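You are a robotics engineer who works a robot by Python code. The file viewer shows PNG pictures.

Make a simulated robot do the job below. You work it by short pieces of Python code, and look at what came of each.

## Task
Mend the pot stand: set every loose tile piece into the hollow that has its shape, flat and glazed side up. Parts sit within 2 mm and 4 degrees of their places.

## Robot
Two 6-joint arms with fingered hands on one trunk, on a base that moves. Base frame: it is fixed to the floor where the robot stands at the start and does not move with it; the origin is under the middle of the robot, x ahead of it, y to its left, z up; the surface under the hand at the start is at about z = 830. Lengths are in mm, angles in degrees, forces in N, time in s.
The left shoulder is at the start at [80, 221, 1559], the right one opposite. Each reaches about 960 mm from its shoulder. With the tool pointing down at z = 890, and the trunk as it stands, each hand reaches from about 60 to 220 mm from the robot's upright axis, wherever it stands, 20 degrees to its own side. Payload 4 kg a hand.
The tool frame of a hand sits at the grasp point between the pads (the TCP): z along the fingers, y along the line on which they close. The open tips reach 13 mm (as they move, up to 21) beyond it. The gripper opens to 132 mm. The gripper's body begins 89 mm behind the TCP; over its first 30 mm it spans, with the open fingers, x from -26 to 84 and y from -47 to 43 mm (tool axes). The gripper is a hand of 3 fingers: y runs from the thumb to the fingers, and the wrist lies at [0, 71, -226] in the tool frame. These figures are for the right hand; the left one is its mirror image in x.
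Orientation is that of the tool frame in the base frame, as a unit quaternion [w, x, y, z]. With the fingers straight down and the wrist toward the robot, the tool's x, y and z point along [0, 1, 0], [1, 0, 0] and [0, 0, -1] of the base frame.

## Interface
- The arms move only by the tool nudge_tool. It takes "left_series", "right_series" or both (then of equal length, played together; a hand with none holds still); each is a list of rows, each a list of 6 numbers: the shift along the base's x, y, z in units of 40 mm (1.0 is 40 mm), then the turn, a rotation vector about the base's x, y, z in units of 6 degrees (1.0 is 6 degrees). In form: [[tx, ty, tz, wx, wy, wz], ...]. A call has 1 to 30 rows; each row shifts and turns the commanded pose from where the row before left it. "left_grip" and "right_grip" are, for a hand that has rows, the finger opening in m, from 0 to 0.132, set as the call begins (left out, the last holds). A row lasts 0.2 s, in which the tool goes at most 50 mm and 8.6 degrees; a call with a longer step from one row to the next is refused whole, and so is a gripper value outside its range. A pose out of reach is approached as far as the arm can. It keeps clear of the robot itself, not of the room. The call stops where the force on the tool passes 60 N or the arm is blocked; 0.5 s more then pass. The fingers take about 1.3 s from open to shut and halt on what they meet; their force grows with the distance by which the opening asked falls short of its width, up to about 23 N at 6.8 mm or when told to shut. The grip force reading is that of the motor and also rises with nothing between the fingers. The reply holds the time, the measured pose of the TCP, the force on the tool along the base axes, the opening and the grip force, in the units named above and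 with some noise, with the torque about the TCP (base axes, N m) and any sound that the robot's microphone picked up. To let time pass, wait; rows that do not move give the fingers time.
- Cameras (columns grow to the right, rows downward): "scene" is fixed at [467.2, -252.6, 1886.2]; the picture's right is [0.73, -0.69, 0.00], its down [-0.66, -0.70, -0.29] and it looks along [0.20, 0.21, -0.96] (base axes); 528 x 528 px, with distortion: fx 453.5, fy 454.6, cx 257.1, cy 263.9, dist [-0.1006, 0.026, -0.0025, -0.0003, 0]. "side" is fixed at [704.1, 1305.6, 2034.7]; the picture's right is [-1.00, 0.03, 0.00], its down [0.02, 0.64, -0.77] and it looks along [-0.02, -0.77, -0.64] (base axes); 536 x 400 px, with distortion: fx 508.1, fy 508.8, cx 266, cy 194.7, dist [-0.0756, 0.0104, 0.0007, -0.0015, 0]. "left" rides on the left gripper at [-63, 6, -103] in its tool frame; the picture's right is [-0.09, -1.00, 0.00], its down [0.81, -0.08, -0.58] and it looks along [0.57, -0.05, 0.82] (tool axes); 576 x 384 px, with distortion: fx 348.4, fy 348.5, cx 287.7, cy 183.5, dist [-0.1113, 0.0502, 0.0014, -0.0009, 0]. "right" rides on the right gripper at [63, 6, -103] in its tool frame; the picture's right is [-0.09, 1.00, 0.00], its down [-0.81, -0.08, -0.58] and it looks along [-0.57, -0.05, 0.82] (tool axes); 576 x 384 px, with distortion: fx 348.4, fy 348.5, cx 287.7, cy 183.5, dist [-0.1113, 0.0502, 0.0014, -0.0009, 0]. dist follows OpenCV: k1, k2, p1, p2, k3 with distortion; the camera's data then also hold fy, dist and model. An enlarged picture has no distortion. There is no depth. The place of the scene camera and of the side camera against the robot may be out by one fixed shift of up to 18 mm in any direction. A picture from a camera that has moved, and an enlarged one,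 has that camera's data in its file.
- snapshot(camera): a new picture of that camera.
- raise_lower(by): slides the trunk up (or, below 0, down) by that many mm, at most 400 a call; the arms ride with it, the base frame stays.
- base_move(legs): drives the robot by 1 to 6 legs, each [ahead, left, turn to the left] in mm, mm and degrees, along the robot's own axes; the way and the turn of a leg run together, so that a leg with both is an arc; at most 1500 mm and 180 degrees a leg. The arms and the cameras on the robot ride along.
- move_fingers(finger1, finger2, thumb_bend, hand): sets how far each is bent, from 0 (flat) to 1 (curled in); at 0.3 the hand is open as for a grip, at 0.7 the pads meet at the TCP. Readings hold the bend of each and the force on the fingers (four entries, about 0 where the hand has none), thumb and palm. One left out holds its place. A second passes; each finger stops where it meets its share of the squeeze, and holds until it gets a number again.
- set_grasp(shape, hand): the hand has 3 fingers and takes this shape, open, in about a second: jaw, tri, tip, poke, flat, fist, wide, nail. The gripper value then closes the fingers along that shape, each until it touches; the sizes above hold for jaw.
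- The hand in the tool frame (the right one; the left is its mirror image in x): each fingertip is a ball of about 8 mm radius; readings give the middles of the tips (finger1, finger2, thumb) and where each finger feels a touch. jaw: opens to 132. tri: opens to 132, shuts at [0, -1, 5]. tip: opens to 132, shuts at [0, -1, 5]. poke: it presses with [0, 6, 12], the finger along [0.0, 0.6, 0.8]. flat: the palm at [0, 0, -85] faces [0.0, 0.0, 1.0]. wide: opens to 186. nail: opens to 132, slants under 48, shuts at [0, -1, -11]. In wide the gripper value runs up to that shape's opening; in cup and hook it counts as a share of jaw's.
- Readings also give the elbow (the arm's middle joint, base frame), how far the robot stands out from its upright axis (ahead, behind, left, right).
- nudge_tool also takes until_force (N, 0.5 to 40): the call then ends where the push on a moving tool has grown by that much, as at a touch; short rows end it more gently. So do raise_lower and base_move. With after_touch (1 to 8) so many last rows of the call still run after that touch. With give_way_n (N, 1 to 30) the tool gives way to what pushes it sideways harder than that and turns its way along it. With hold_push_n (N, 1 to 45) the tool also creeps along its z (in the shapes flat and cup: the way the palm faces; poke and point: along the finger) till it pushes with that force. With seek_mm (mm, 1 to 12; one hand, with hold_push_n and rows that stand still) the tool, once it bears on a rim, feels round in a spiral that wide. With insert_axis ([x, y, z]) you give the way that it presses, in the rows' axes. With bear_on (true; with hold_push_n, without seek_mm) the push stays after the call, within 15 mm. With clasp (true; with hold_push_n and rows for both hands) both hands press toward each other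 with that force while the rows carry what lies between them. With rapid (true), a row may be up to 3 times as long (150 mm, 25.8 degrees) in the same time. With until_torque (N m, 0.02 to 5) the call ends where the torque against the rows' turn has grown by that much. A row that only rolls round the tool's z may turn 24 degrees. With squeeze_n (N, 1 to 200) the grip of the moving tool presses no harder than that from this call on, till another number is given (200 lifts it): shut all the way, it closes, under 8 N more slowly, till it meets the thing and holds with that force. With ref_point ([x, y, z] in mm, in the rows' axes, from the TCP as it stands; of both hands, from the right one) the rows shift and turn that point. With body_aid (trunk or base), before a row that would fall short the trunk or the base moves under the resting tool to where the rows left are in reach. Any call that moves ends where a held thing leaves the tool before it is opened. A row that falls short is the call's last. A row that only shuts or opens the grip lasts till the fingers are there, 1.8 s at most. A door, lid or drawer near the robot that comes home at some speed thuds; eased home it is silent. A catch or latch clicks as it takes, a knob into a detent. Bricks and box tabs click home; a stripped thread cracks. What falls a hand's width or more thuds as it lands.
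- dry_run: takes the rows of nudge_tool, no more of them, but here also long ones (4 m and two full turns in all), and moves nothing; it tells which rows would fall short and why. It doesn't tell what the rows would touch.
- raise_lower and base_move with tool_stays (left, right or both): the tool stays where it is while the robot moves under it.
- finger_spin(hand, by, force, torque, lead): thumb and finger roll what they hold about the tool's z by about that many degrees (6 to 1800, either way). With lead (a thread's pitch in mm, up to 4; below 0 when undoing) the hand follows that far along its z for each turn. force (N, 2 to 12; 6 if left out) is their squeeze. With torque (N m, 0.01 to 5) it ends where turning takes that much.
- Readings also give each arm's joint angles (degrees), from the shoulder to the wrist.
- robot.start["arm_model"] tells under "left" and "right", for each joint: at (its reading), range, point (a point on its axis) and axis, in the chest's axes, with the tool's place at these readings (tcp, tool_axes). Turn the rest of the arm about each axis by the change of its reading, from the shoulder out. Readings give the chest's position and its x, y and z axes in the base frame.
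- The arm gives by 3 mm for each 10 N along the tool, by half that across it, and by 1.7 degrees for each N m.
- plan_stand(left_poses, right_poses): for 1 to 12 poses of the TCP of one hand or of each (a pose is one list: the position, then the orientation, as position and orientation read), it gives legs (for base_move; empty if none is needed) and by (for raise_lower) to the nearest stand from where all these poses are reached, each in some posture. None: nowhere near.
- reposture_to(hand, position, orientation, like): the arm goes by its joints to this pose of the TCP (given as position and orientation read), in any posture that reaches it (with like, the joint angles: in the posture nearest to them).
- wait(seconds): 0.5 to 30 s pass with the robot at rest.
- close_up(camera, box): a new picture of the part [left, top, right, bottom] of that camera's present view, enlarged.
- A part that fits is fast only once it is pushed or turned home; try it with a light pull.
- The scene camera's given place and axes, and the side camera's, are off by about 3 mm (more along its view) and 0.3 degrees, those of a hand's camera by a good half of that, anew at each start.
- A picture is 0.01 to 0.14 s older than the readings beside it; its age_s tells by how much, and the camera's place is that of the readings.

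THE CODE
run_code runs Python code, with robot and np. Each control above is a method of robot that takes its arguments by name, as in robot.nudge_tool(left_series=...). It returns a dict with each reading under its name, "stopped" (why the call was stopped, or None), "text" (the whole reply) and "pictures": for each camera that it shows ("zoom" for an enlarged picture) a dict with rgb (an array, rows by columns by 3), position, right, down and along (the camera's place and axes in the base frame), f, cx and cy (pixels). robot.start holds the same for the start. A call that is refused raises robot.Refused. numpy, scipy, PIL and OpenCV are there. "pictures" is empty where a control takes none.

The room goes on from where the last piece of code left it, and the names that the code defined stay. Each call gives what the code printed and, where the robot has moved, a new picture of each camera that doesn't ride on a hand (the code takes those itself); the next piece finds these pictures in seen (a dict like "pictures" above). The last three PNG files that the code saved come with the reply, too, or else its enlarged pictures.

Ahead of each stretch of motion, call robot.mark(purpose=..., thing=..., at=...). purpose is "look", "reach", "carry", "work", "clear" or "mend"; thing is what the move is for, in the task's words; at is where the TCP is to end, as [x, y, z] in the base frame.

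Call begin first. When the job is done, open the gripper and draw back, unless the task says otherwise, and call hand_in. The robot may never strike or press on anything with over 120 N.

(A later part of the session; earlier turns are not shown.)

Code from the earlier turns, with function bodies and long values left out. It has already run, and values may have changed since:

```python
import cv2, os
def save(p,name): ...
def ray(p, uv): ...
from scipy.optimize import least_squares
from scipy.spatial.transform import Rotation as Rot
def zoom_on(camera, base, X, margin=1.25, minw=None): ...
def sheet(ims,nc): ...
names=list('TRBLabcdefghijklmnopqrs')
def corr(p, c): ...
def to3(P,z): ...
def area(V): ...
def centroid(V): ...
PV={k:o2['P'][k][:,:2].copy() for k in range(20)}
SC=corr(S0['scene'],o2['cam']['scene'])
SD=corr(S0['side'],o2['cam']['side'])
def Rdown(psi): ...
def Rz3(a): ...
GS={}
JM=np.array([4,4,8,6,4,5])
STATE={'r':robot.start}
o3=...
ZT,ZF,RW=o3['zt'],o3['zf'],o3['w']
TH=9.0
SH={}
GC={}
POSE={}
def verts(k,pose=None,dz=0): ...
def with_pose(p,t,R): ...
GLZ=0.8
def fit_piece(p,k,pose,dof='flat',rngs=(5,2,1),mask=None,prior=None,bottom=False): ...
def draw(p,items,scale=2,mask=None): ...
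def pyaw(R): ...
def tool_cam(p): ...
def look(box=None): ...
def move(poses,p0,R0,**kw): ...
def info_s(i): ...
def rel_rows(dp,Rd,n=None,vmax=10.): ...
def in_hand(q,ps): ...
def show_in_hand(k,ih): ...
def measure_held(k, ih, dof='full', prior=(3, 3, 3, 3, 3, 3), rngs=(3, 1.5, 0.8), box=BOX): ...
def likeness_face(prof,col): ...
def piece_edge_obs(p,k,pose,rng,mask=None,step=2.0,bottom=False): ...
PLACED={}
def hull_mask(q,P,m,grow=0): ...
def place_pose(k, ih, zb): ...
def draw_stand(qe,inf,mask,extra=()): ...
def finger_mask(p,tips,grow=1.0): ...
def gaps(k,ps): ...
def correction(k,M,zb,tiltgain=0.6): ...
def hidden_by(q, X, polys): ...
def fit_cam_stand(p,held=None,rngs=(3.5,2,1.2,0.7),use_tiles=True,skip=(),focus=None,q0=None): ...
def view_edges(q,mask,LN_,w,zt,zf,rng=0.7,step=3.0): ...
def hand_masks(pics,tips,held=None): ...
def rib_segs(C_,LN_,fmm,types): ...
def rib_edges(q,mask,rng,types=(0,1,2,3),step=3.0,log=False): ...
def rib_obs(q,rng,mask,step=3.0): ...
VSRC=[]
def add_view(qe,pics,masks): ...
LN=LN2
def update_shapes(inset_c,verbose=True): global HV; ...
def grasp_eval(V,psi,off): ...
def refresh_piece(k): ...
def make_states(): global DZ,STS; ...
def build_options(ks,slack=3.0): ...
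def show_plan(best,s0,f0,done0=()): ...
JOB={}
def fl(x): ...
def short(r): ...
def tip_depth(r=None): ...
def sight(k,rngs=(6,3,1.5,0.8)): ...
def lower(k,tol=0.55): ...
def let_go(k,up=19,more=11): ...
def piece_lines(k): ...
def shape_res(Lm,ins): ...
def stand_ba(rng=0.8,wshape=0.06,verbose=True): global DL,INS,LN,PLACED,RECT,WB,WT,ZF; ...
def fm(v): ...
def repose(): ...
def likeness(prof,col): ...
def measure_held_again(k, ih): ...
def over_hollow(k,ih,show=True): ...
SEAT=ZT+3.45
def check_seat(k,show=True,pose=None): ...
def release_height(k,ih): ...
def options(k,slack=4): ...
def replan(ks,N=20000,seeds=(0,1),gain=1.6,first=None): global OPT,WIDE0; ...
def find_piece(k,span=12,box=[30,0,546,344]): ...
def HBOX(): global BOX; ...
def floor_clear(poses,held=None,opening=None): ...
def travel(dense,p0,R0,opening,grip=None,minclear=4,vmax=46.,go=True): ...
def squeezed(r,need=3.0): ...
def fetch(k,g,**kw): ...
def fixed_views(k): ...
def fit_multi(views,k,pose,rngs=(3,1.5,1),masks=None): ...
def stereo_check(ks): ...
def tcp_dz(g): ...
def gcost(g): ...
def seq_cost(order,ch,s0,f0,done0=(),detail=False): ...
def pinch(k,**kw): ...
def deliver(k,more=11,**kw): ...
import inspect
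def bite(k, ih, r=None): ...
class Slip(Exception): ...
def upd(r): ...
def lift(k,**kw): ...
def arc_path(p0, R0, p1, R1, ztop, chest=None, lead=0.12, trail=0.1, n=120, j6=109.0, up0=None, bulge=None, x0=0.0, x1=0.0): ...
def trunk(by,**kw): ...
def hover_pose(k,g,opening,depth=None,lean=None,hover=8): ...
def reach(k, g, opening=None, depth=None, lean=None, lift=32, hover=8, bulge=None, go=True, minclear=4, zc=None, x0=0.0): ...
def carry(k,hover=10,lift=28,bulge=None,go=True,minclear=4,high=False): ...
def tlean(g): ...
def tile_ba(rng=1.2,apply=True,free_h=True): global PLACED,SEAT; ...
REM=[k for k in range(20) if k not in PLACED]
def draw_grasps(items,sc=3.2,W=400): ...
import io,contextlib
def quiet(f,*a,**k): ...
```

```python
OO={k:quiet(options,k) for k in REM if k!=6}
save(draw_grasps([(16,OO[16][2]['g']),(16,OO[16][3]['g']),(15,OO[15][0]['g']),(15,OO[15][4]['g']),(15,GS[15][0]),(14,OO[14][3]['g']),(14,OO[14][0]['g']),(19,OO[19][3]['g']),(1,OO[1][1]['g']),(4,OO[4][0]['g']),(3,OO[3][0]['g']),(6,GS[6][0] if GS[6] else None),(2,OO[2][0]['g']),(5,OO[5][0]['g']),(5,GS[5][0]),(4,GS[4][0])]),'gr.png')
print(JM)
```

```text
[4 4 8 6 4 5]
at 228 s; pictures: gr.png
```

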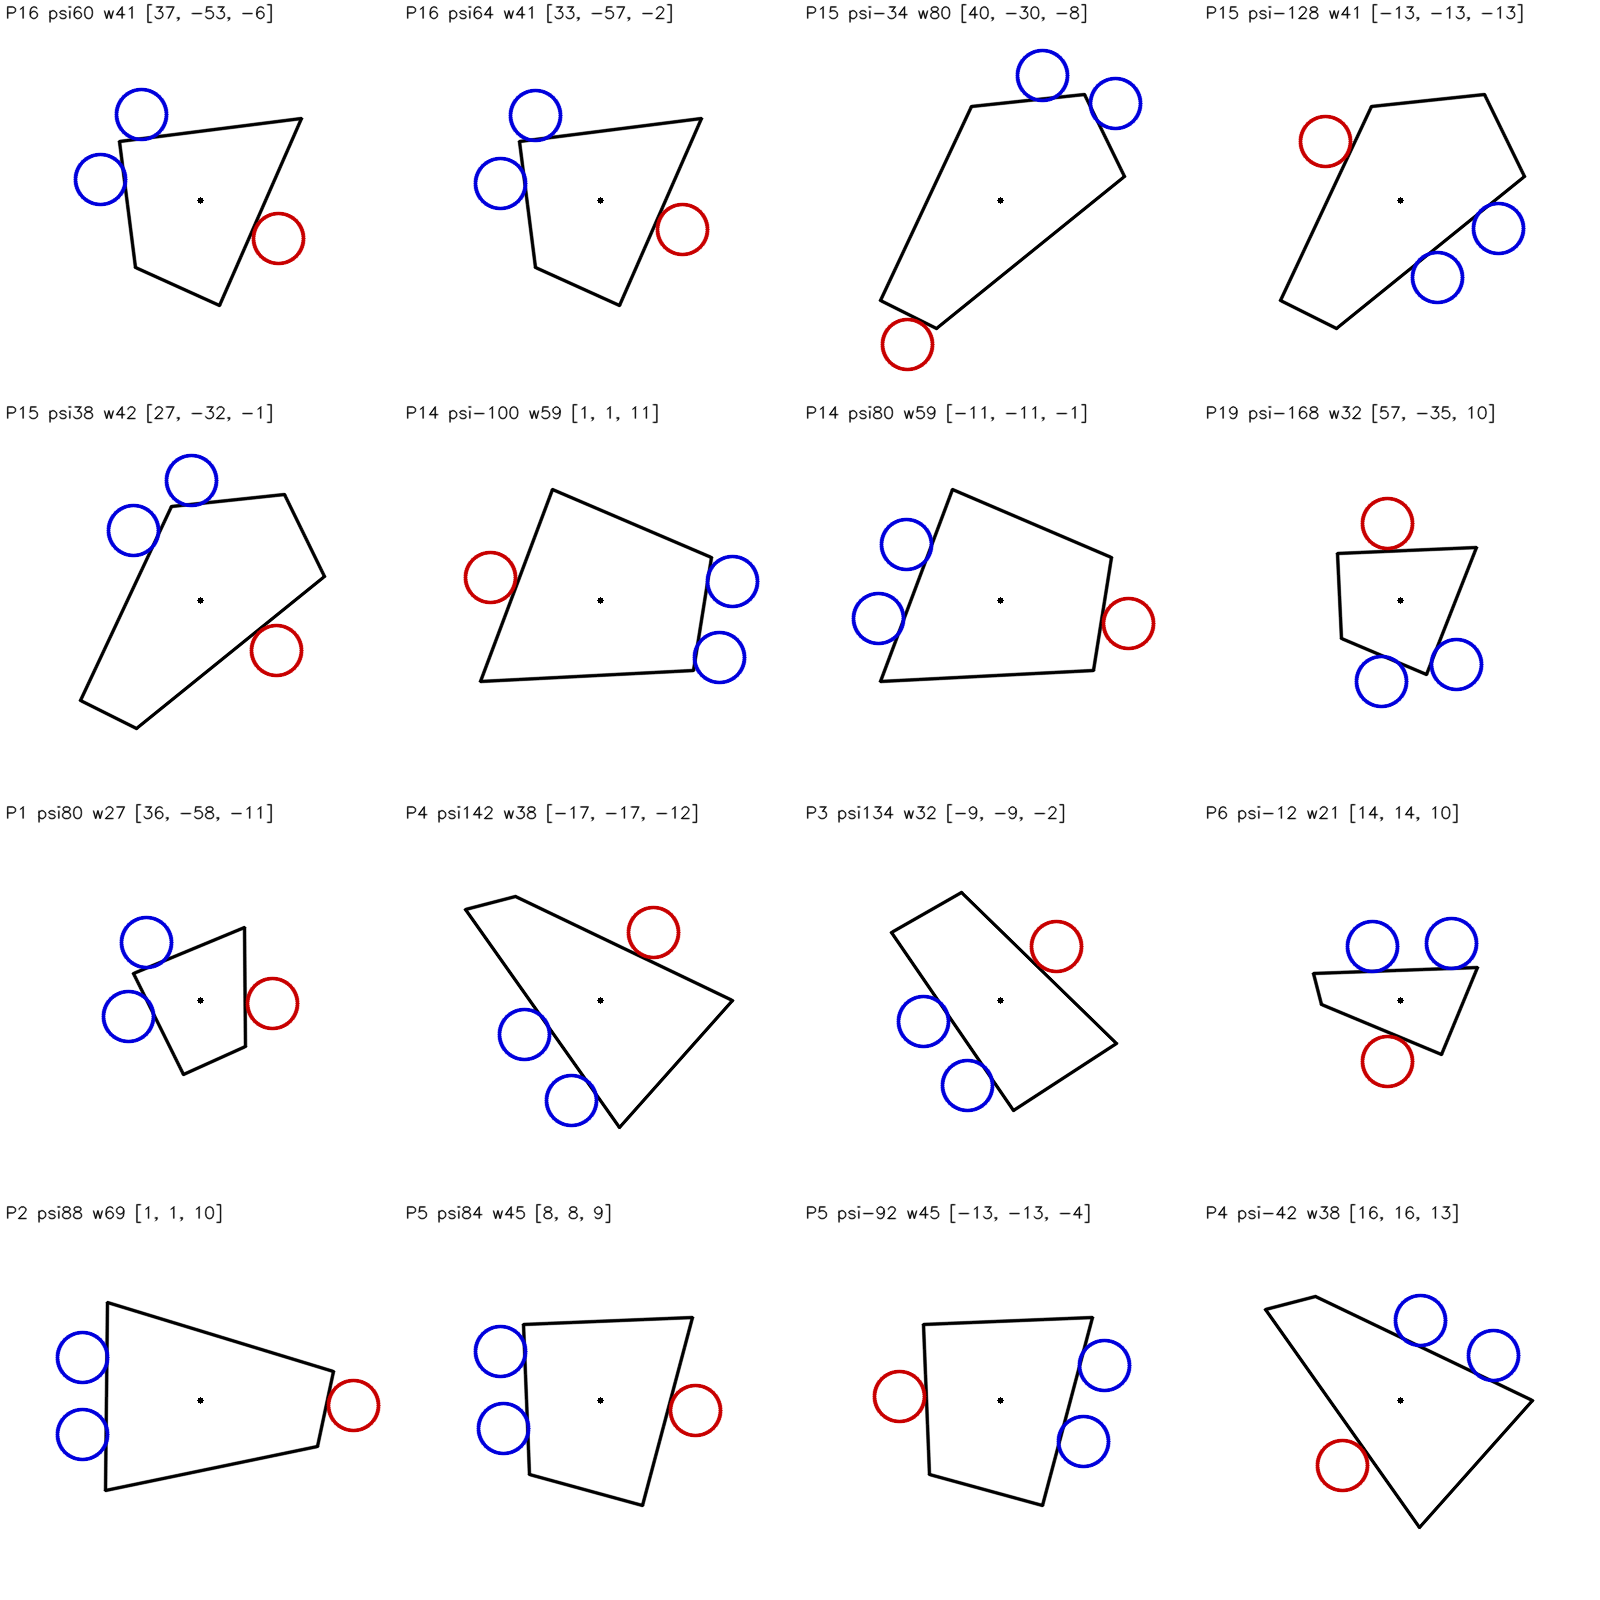

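```python
def mkg(k,psi,off):
    g=grasp_eval(PV[k],psi,off); print('grasp',psi,off,np.round(g['ang']),'w %.1f dy %.1f margin %.1f'%(g['width'],g['dy'],g['margin'])); return g
g=mkg(16,62,-2.5)
try:
    ok=fetch(16,g,opening=54); print(ok)
except AssertionError as e: print('ASSERT',e)
```

```text
grasp 62 -2.5 [ 35. -55.  -4.] w 41.1 dy 0.7 margin 6.9
 path {'n': 8, 'unreach': 0, 'margins': array([ 56.,  51.,  47., 130.,   4., 111.]), 'clear': np.float64(242.3), 'tilt': np.float64(4.1)} heights [20, 21, 28, 28, 27, 25, 16, 6]
 t 231.1  p [554.9  13.7 869.5] yaw 61.7 [ 0.5 -0.5] F [-1.1, 0.5, 0.2] w 53.8 ff [0.0, 0.0, 0.0] tips [[12.1, 34.9, 5.8], [-11.7, 35.0, 4.5], [0.4, -35.0, 3.6]]  [] chest z 1560.0
 piece moved by [-0.3  2.4 -1.1] -0.0 {'n': 101, 'nall': 101, 'rms': 0.03, 'edges': [27, 30, 26, 18]}
 down [  0.2   1.  -19.5]
 t 233.0 STOP stopped in row 7 (right hand): the force on the tool changed by as muc p [554.2  12.3 853.3] yaw 61.7 [ 0.4 -0.4] F [0.3, 1.3, 0.5] w 54.2 ff [0.0, 0.0, 0.0] tips [[12.1, 34.9, 5.8], [-11.7, 35.0, 4.5], [0.4, -35.0, 3.6]]  [] chest z 1559.9
 t 234.2  p [552.8  14.2 852.7] yaw 61.7 [ 0.4 -0.4] F [-0.6, -1.0, -0.3] w 38.7 ff [2.0, 1.2, 3.3] tips [[12.1, 27.3, 5.7], [-11.8, 26.0, 5.6], [-0.1, -28.0, 3.5]] [[8.4, 21.8, 6.2], [-6.2, 22.1, 6.3], [0.4, -22.1, 6.3]] [] chest z 1559.9
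grasp point in tool [-0.86 -1.89  6.17] turn [ 0.05 -0.01  0.3 ]
   {'n': 77, 'nall': 77, 'rms': 0.029, 'edges': [21, 20, 26, 10]} grip force 4.1
 bite at the pinch [0.5 0.6 2.7]
 t 235.1  p [553.7  11.7 864.7] yaw 61.8 [ 0.8 -0.1] F [0.5, -0.8, -1.2] w 38.7 ff [2.5, 1.7, 3.9] tips [[12.1, 27.3, 5.7], [-12.4, 24.8, 5.2], [-0.1, -28.0, 3.5]] [[7.5, 21.6, 6.2], [-6.6, 22.5, 5.4], [0.3, -21.1, 4.1]] [] chest z 1560.0
grasp point in tool [-0.76 -1.47  6.21] turn [ 0.34 -1.62  0.03]
   {'n': 75, 'nall': 75, 'rms': 0.021, 'edges': [19, 20, 26, 10]}
 bite [1.  0.8 2.6]
lift ok True
True
at 235 s; pictures: scene, side, sight.png, held.png
```

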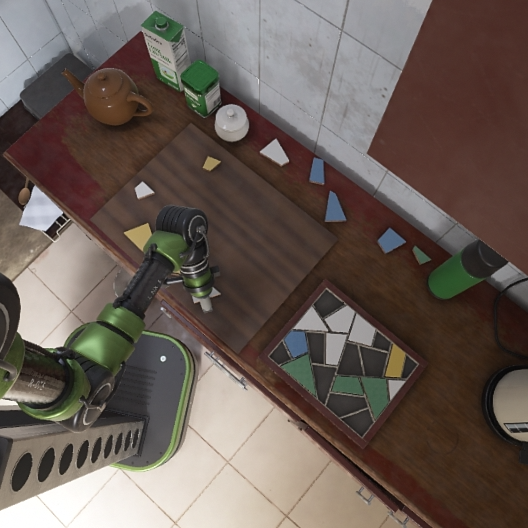

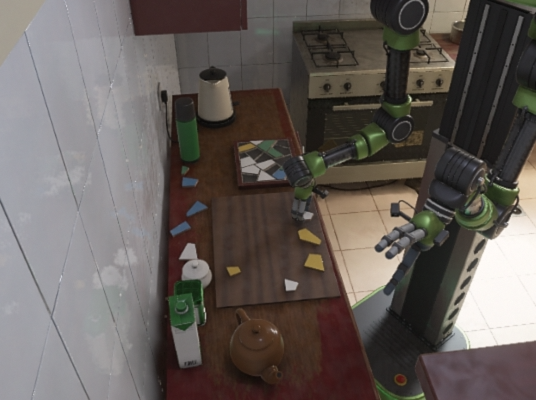

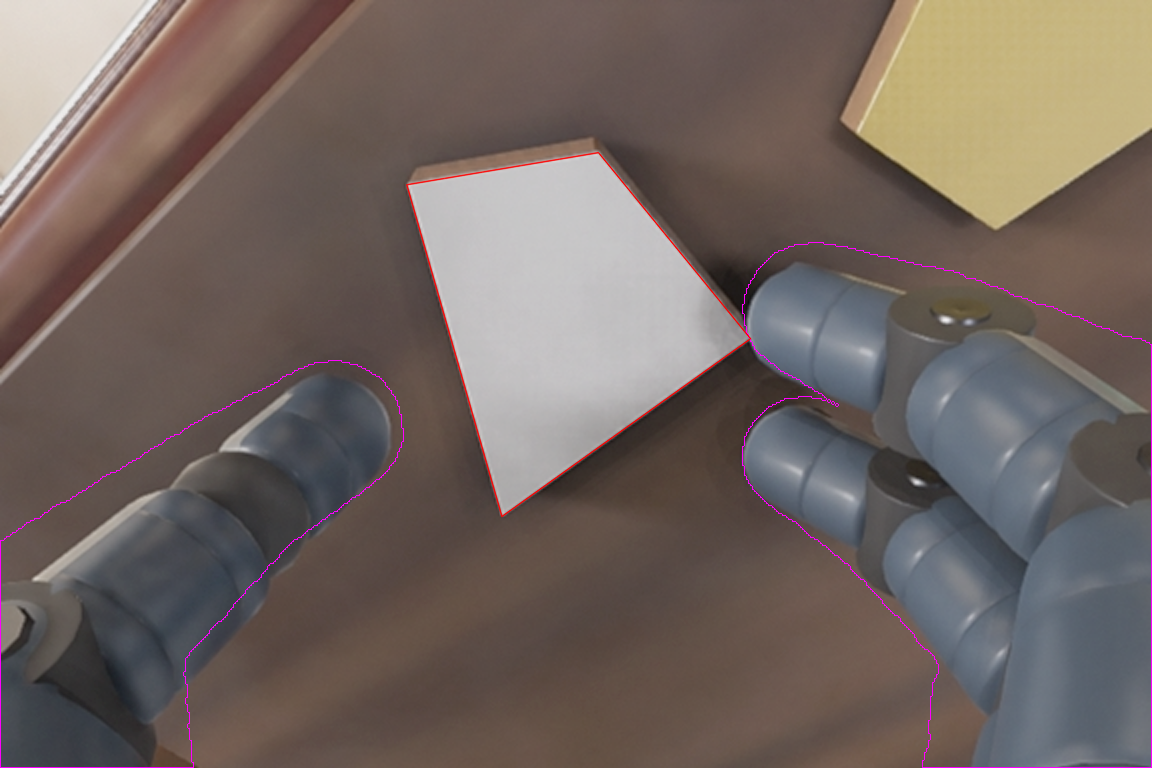

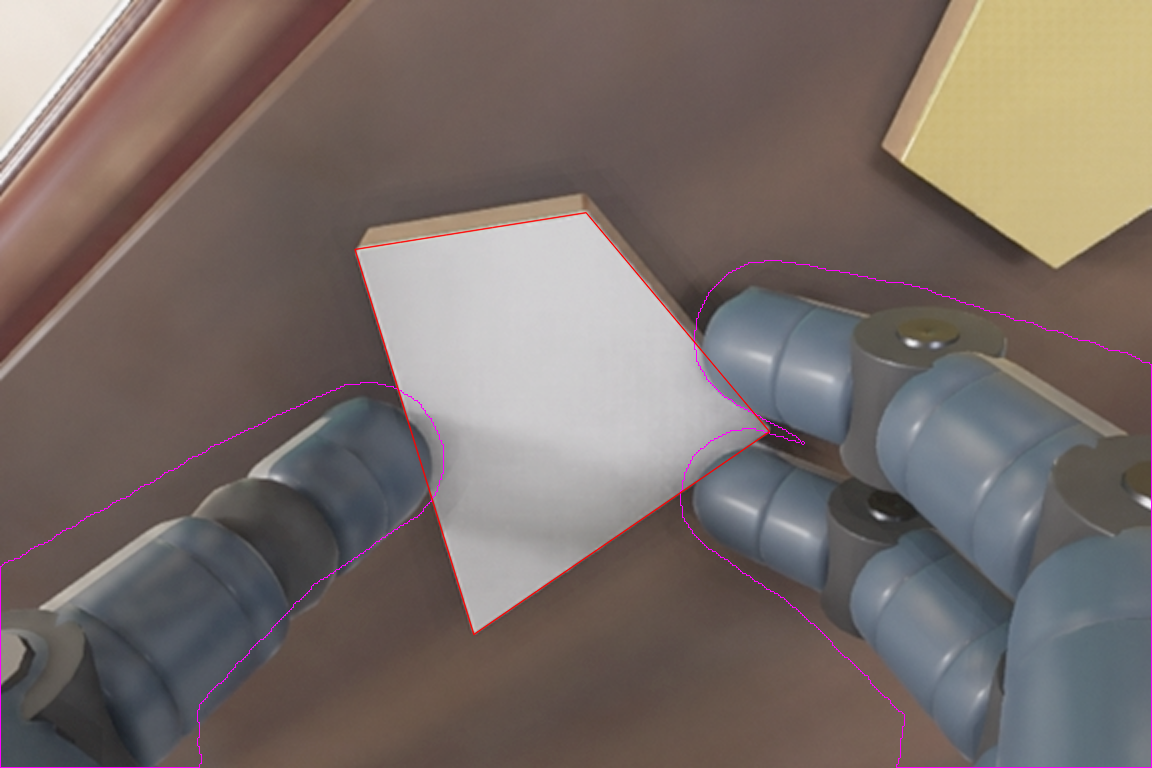

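```python
def deliver(k,more=11,need=0.55,**kw):
    kw.setdefault('hover',11); carry(k,**kw); gm=lower(k); print('least gap',round(gm,2))
    if gm>need: let_go(k,more=more)
    else: print('NOT CENTRED')
try:
    deliver(16,more=12,lift=34)
except AssertionError as e: print('ASSERT',e)
```

```text
path {'n': 26, 'unreach': 0, 'margins': array([  9.,  48.,  42., 131.,   4., 118.]), 'clear': np.float64(130.7), 'tilt': np.float64(19.4)} heights [17, 28, 31, 31, 31, 30, 30, 29, 29, 29, 24, 22, 22, 23, 23, 23, 23, 23, 24, 24, 26, 29, 28, 26, 19, 7]
 t 241.7  p [ 598.5 -439.4  877. ] yaw -119.8 [-1.2 -1. ] F [0.2, 0.1, 0.5] w 38.7 ff [2.6, 1.7, 3.6] tips [[12.1, 27.3, 5.7], [-12.4, 24.8, 5.2], [0.2, -28.0, 2.7]] [[8.1, 21.6, 5.9], [-6.5, 21.7, 6.8], [-0.2, -21.1, 5.8]] [] chest z 1559.1
   in hand [-0.7 -1.3  6.3] 75 75 0.046 | stand 207 174 95 0.114 [0.31 1.95 0.8 ] | over hollow [1.81 0.27 9.94] [-0.4  0.1  0.2] gaps [3.3 0.6 0.1 1.6]
 release at -0.2 [-0.4, -0.2, -1.0]
 t 242.6  p [ 595.8 -438.9  868.3] yaw -120.3 [-0.8 -0.8] F [0.2, -0.9, -0.2] w 38.7 ff [2.5, 1.6, 3.5] tips [[12.1, 27.3, 5.7], [-12.4, 24.8, 5.2], [0.2, -28.0, 2.7]] [[7.5, 21.8, 6.5], [-6.1, 22.2, 6.0], [0.1, -19.8, 4.0]] [] chest z 1559.1
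   in hand [-0.7 -1.3  6.3] 70 76 0.059 | stand 186 150 81 0.103 [1.61 2.32 0.23] | over hollow [-0.5  -0.36  2.4 ] [ 0.2  0.2 -0.3] gaps [1.  2.  1.9 1.3]
 t 243.5  p [ 597.3 -438.4  866.5] yaw -119.8 [-0.6 -0.9] F [-0.2, -0.2, 0.1] w 38.7 ff [2.5, 1.6, 3.5] tips [[12.1, 27.3, 5.7], [-12.4, 24.8, 5.2], [0.2, -28.0, 2.7]] [[7.9, 22.3, 5.3], [-6.4, 21.6, 6.0], [0.5, -21.3, 5.0]] [] chest z 1559.1
   in hand [-0.7 -1.4  6.3] 76 76 0.062 | stand 188 145 80 0.093 [1.16 2.13 0.1 ] | over hollow [-0.07  0.84  0.04] [0.2 0.3 0.2] gaps [1.5 0.8 2.1 2.4]
least gap 0.81
 t 245.8  p [ 596.9 -437.9  884.2] yaw -119.7 [-0.8 -0.9] F [0.1, -0.5, -0.1] w 53.5 ff [0.0, 0.0, 0.0] tips [[12.0, 33.9, 3.9], [-11.5, 35.1, 4.9], [0.0, -36.5, 3.6]]  [] chest z 1559.1
  stand 247 219 85 0.093 | free fit corner heights [-1.  -1.2 -0.8 -0.8] {'n': 88, 'nall': 88, 'rms': 0.021, 'edges': [27, 30, 13, 18]}
  flat fit [0.13 0.41] 0.12 gaps [1.74 1.17 1.7  2.  ] 62 88 0.098 CHECK
at 246 s; pictures: scene, side, over.png, seat.png
```

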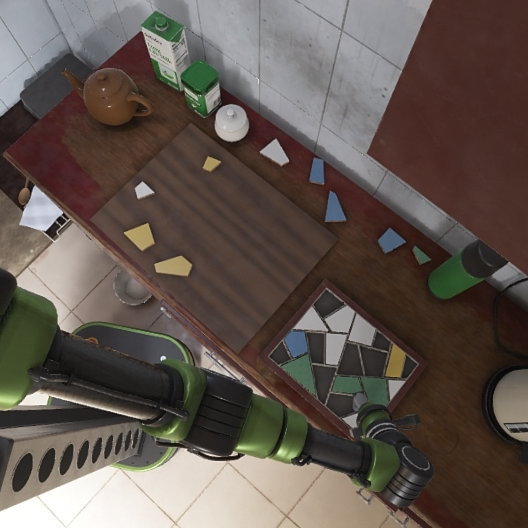

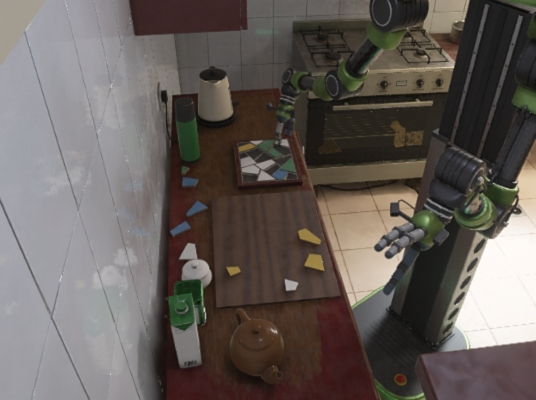

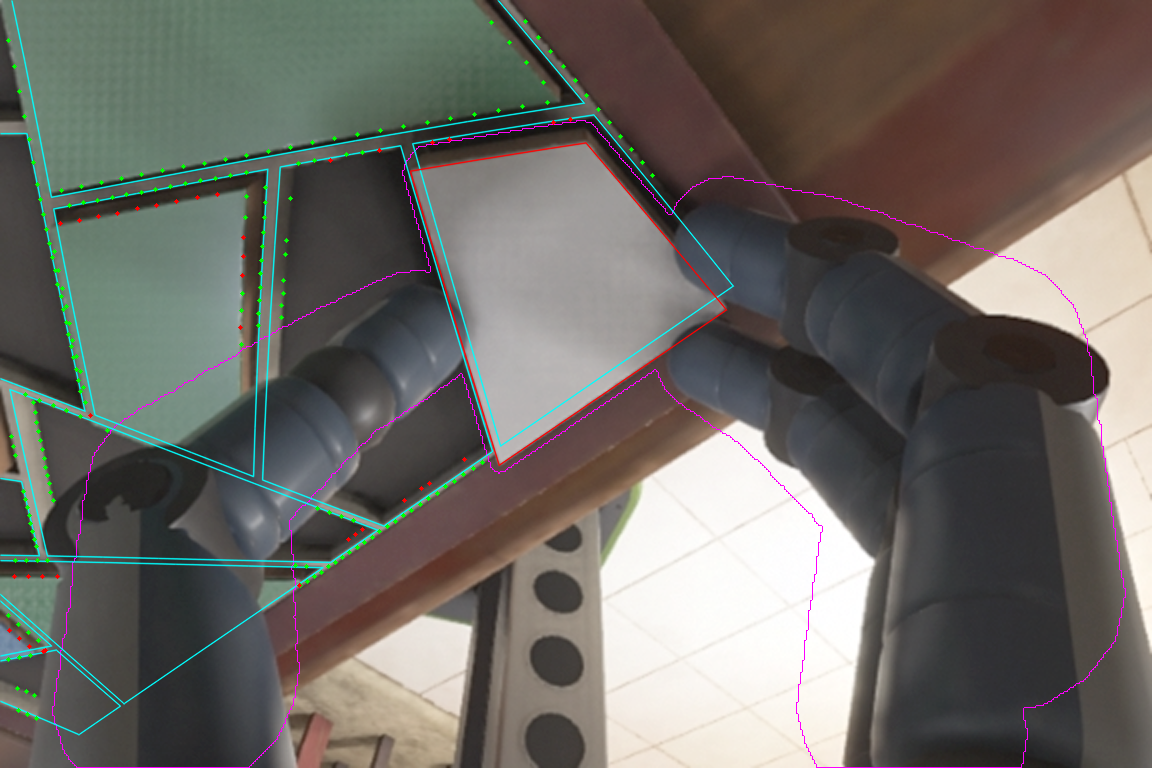

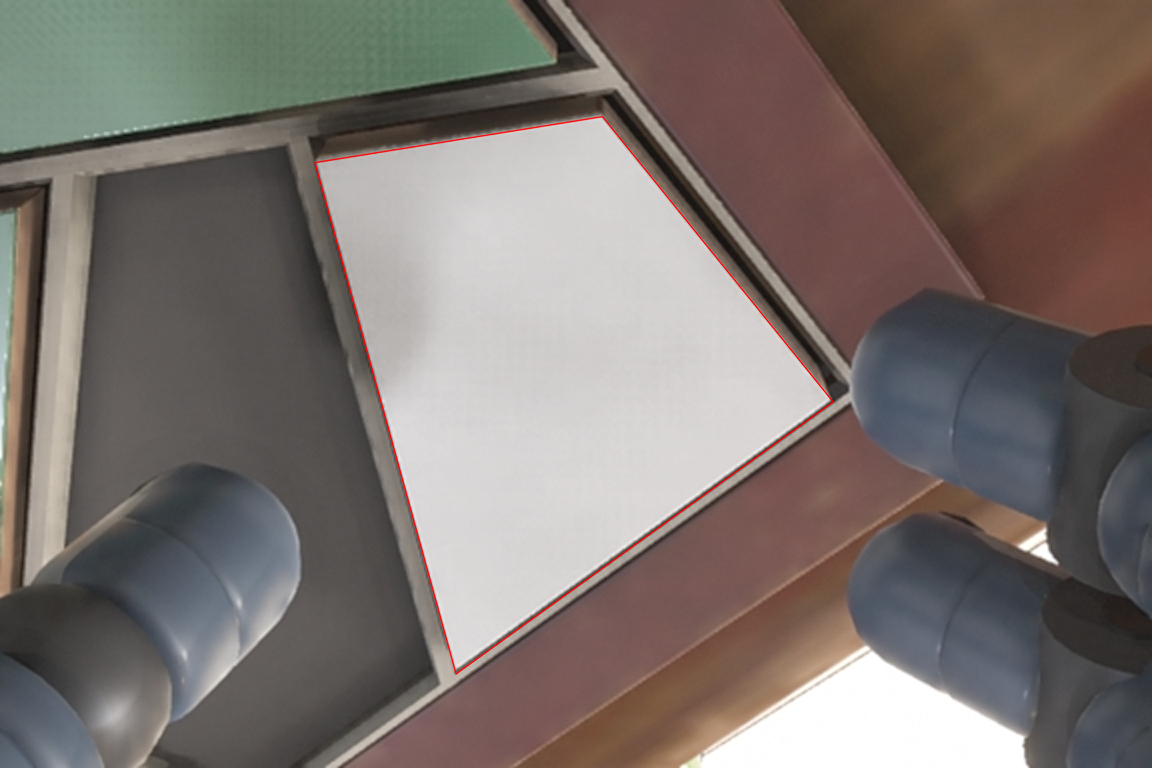

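```python
g=mkg(15,-35,-1.3); print(np.round(g['tips'],1))
def overlay(k,g,opening,half=75,res=0.25):
    q=fixed_views_at(POSE[k][0],half); c=POSE[k][0]; y=np.array([np.cos(np.radians(g['psi'])),np.sin(np.radians(g['psi']))]); x=Rdown(g['psi'])[:2,0]; zb=c[2]-TH
    T=[g['ctr']+y*(opening/2+8)+12*x,g['ctr']+y*(opening/2+8)-12*x,g['ctr']-y*(opening/2+8)]; a=np.linspace(0,2*np.pi,24,endpoint=False)
    return draw(q,[(verts(k),(255,0,0))]+[(to3(t+r_*np.c_[np.cos(a),np.sin(a)],zb),(0,255,255)) for t in T for r_ in (8,1)],2)
```

```text
grasp -35 -1.3 [ 41. -29.  -9.] w 80.3 dy -4.3 margin 6.7
[[579.7  91.3]
 [569.4  69.2]
 [495.6 135.5]]
at 246 s; pictures: none, as the robot has not moved
```

```python
def fixed_views_at(c,half,cam='scene'):
    X=c+np.array([[half,0,0],[-half,0,0],[0,half,0],[0,-half,0]]); return corr(zoom_on(cam,SC if cam=='scene' else SD,X,margin=1.0),o3['cam'][cam])
g14=mkg(14,-102,2)
save(sheet([overlay(15,g,95),overlay(14,g14,71)],2),'ov.png')
```

```text
grasp -102 2 [3. 3. 9.] w 58.3 dy -1.1 margin 5.1
at 246 s; pictures: none, as the robot has not moved
```

View /tmp/ov.png

```text
The path /tmp/ov.png does not exist. Please provide a valid path.
```

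```python
import os; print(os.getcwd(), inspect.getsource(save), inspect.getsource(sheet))
a_=overlay(15,g,95); b_=overlay(14,g14,71); print(a_.shape,b_.shape)
save(np.hstack([cv2.resize(a_,(760,760)),cv2.resize(b_,(760,760))]),'ov2.png')
```

```text
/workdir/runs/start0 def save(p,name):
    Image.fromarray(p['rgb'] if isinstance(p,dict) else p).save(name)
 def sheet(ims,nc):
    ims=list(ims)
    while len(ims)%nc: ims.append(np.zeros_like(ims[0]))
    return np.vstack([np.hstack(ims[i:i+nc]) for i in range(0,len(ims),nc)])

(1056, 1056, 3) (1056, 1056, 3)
at 246 s; pictures: ov2.png
```

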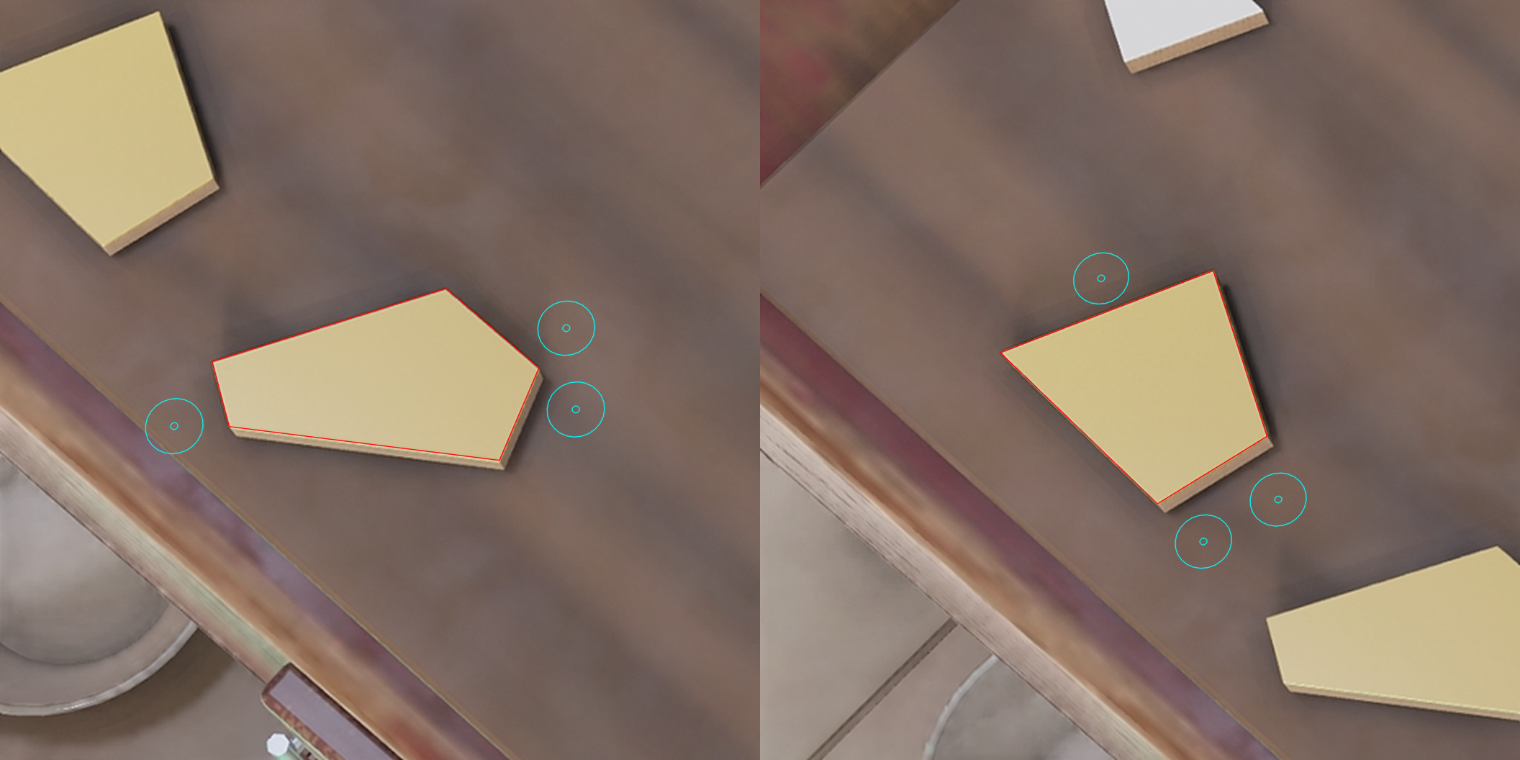

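```python
try:
    ok=fetch(15,g,opening=93); print(ok)
except AssertionError as e: print('ASSERT',e)
```

```text
path {'n': 15, 'unreach': 0, 'margins': array([ 10.,  49.,  46., 131.,   6., 114.]), 'clear': np.float64(141.5), 'tilt': np.float64(5.9)} heights [19, 20, 21, 20, 18, 17, 23, 23, 25, 26, 27, 27, 25, 18, 6]
 t 250.0  p [537.4 109.7 870.4] yaw -35.0 [-0.4 -0.3] F [-0.6, 0.0, 0.8] w 92.9 ff [0.1, 0.0, 0.1] tips [[12.1, 54.3, 4.7], [-12.0, 54.5, 4.8], [0.1, -55.6, 4.2]]  [] chest z 1560.0
 piece moved by [-0.1  0.4 -0.4] -0.1 {'n': 117, 'nall': 124, 'rms': 0.063, 'edges': [16, 13, 36, 8, 44]}
 down [ -2.7  -1.  -18.4]
 t 252.5 STOP stopped in row 9 (right hand): the force on the tool changed by as muc p [534.8 108.5 852.3] yaw -35.1 [-0.4 -0.3] F [-0.9, 0.9, 1.3] w 92.8 ff [1.2, 0.2, 0.2] tips [[12.1, 54.3, 4.7], [-12.0, 54.5, 4.8], [0.1, -55.6, 4.2]] [[11.9, 57.1, 14.7], None, None] [] chest z 1559.9
 t 253.3  p [534.7 108.4 852.5] yaw -35.1 [-0.3 -0.3] F [-0.5, 0.3, 2.9] w 77.4 ff [1.3, 1.6, 2.8] tips [[11.4, 46.4, 5.0], [-11.6, 49.4, 5.6], [0.0, -47.7, 3.8]] [[10.5, 47.8, 11.9], [-9.0, 43.7, 7.1], [0.7, -45.9, 8.2]] [] chest z 1560.0
 t 254.3  p [534.7 108.1 852.5] yaw -35.1 [-0.3 -0.3] F [-0.5, -0.3, 2.1] w 76.1 ff [2.4, 3.0, 5.9] tips [[12.3, 45.9, 5.3], [-12.2, 48.2, 4.9], [0.0, -46.7, 4.0]] [[9.1, 42.6, 6.6], [-8.2, 42.8, 5.6], [1.5, -41.6, 5.8]] [] chest z 1560.0
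grasp point in tool [ 0.53 -0.5   4.94] turn [0.12 0.35 0.53]
   {'n': 95, 'nall': 101, 'rms': 0.051, 'edges': [8, 5, 36, 1, 45]} grip force 4.9
 bite at the pinch [-0.4  0.2  0.9]
 t 255.2  p [534.4 106.9 861.6] yaw -35.1 [-0.3 -0.3] F [-0.3, -0.1, -0.1] w 76.1 ff [2.0, 2.8, 4.8] tips [[12.3, 45.9, 5.3], [-12.2, 48.2, 4.9], [0.0, -46.7, 4.0]] [[6.9, 41.2, 4.7], [-8.1, 43.0, 5.7], [-0.1, -41.1, 4.0]] [] chest z 1559.9
grasp point in tool [ 0.72 -0.66  4.74] turn [-0.06 -0.03  0.45]
   {'n': 111, 'nall': 114, 'rms': 0.088, 'edges': [7, 5, 36, 1, 62]}
 bite [-0.6 -0.2  0.8]
lift ok True
True
at 255 s; pictures: scene, side, sight.png, held.png
```

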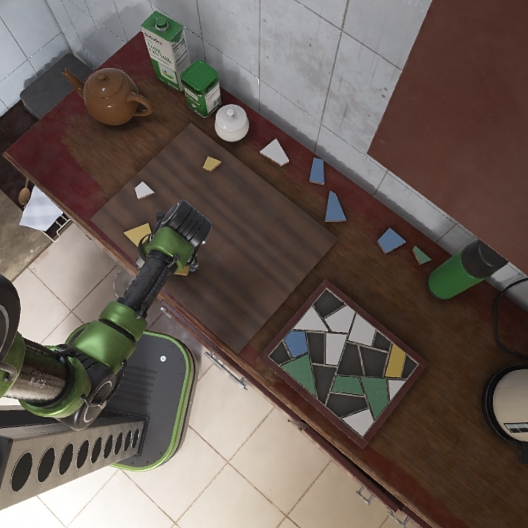

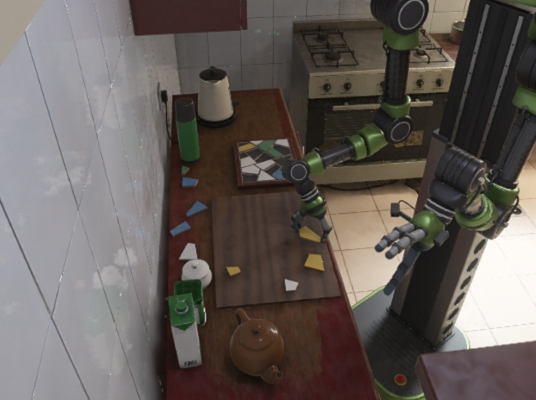

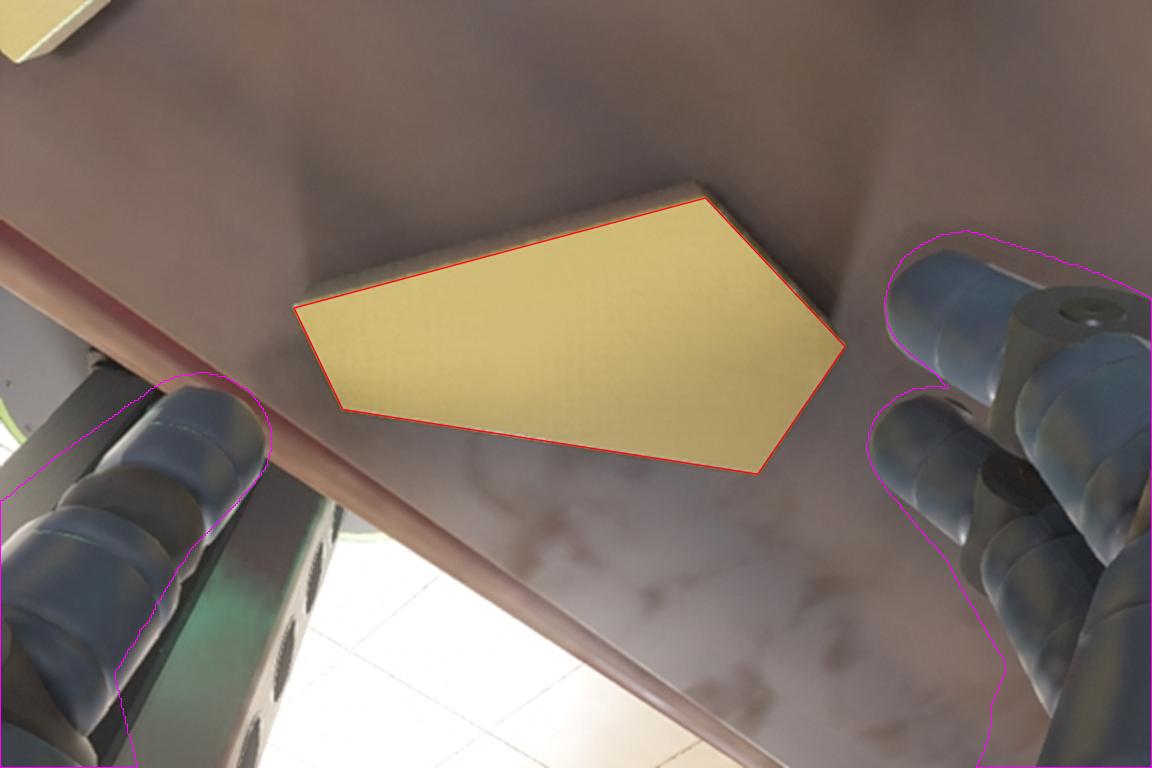

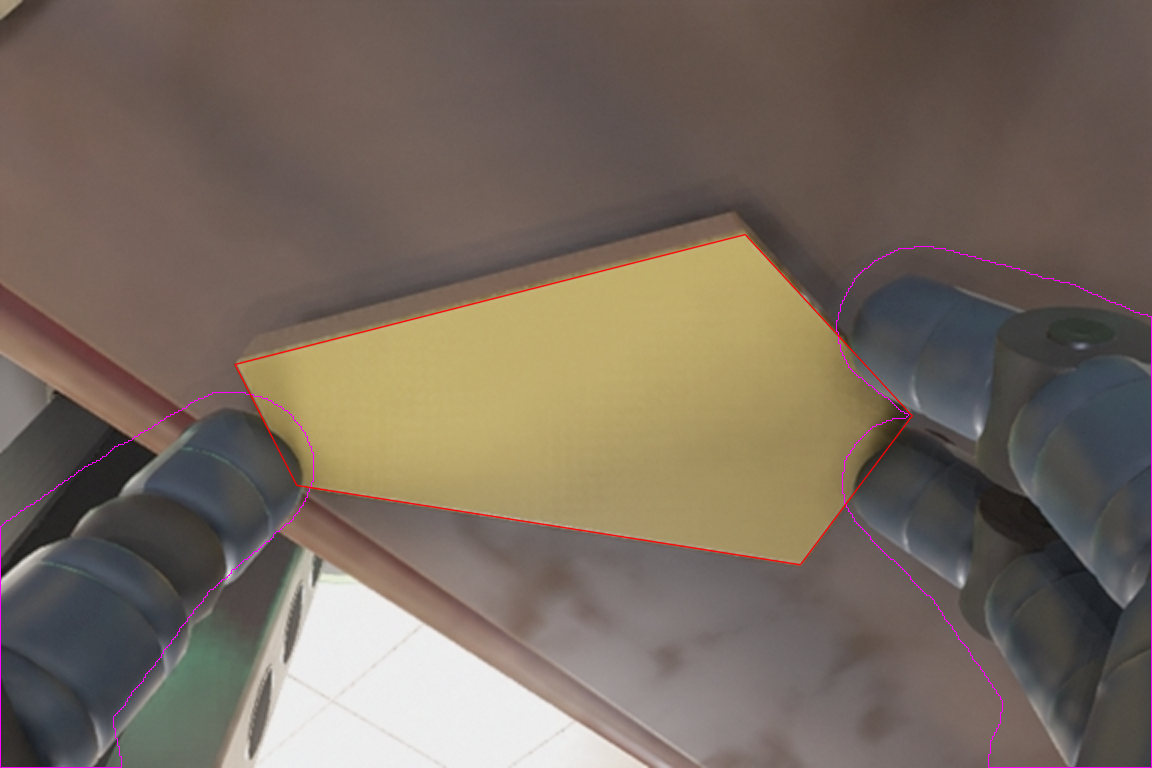

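```python
k=15; ih=JOB['ih']; print(GLZ)
z=look([130,40,440,247]); tq=tool_cam(z); m=finger_mask(z,STATE['r']['right_fingertips'],1.2)
for bottom in (False,True):
    ps,info=fit_piece(tq,k,ih,'full',mask=m,rngs=(1.5,1,0.7),prior=(3,3,3,.5,.5,3),bottom=bottom); show_in_hand(k,ps); print(info_s(info))
    for e in range(5):
        for lev in (0,-GLZ,-TH):
            rr=[r_ for r_,o in zip(info['res'],info['ob']) if o[3]==e and abs(o[4]-lev)<1e-6]
            if rr: print('  edge',e,lev,len(rr),np.round([np.median(rr),rr[0],rr[-1]],2))
save(draw(tq,[(verts(k,ps),(255,0,0)),(verts(k,ps,-TH),(0,0,255))],3),'h1.png')
save(cv2.resize(z['rgb'],None,fx=3,fy=3,interpolation=cv2.INTER_CUBIC),'h2.png')
```

```text
0.8
grasp point in tool [ 1.35 -0.9   3.46] turn [-0.3   1.6   0.64]
{'n': 82, 'nall': 83, 'rms': 0.094, 'edges': [9, 6, 36, 0, 31]}
  edge 0 -0.8 9 [ 0.02 -0.04  0.07]
  edge 1 0 6 [-0.05  0.07 -0.16]
  edge 2 0 36 [ 0.01  0.01 -0.06]
  edge 4 -0.8 32 [-0.    0.04 -0.04]
grasp point in tool [ 0.66 -0.59  4.75] turn [ 0.06 -0.14  0.55]
{'n': 116, 'nall': 116, 'rms': 0.108, 'edges': [9, 6, 36, 1, 64]}
  edge 0 -0.8 9 [ 0.02 -0.04  0.07]
  edge 1 0 6 [-0.02  0.02 -0.04]
  edge 2 0 36 [ 0.01  0.   -0.07]
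  edge 3 0 1 [0.15 0.15 0.15]
  edge 4 -0.8 32 [-0.09 -0.24  0.07]
  edge 4 -9.0 32 [ 0.    0.07 -0.08]
at 255 s; pictures: h1.png, h2.png
```

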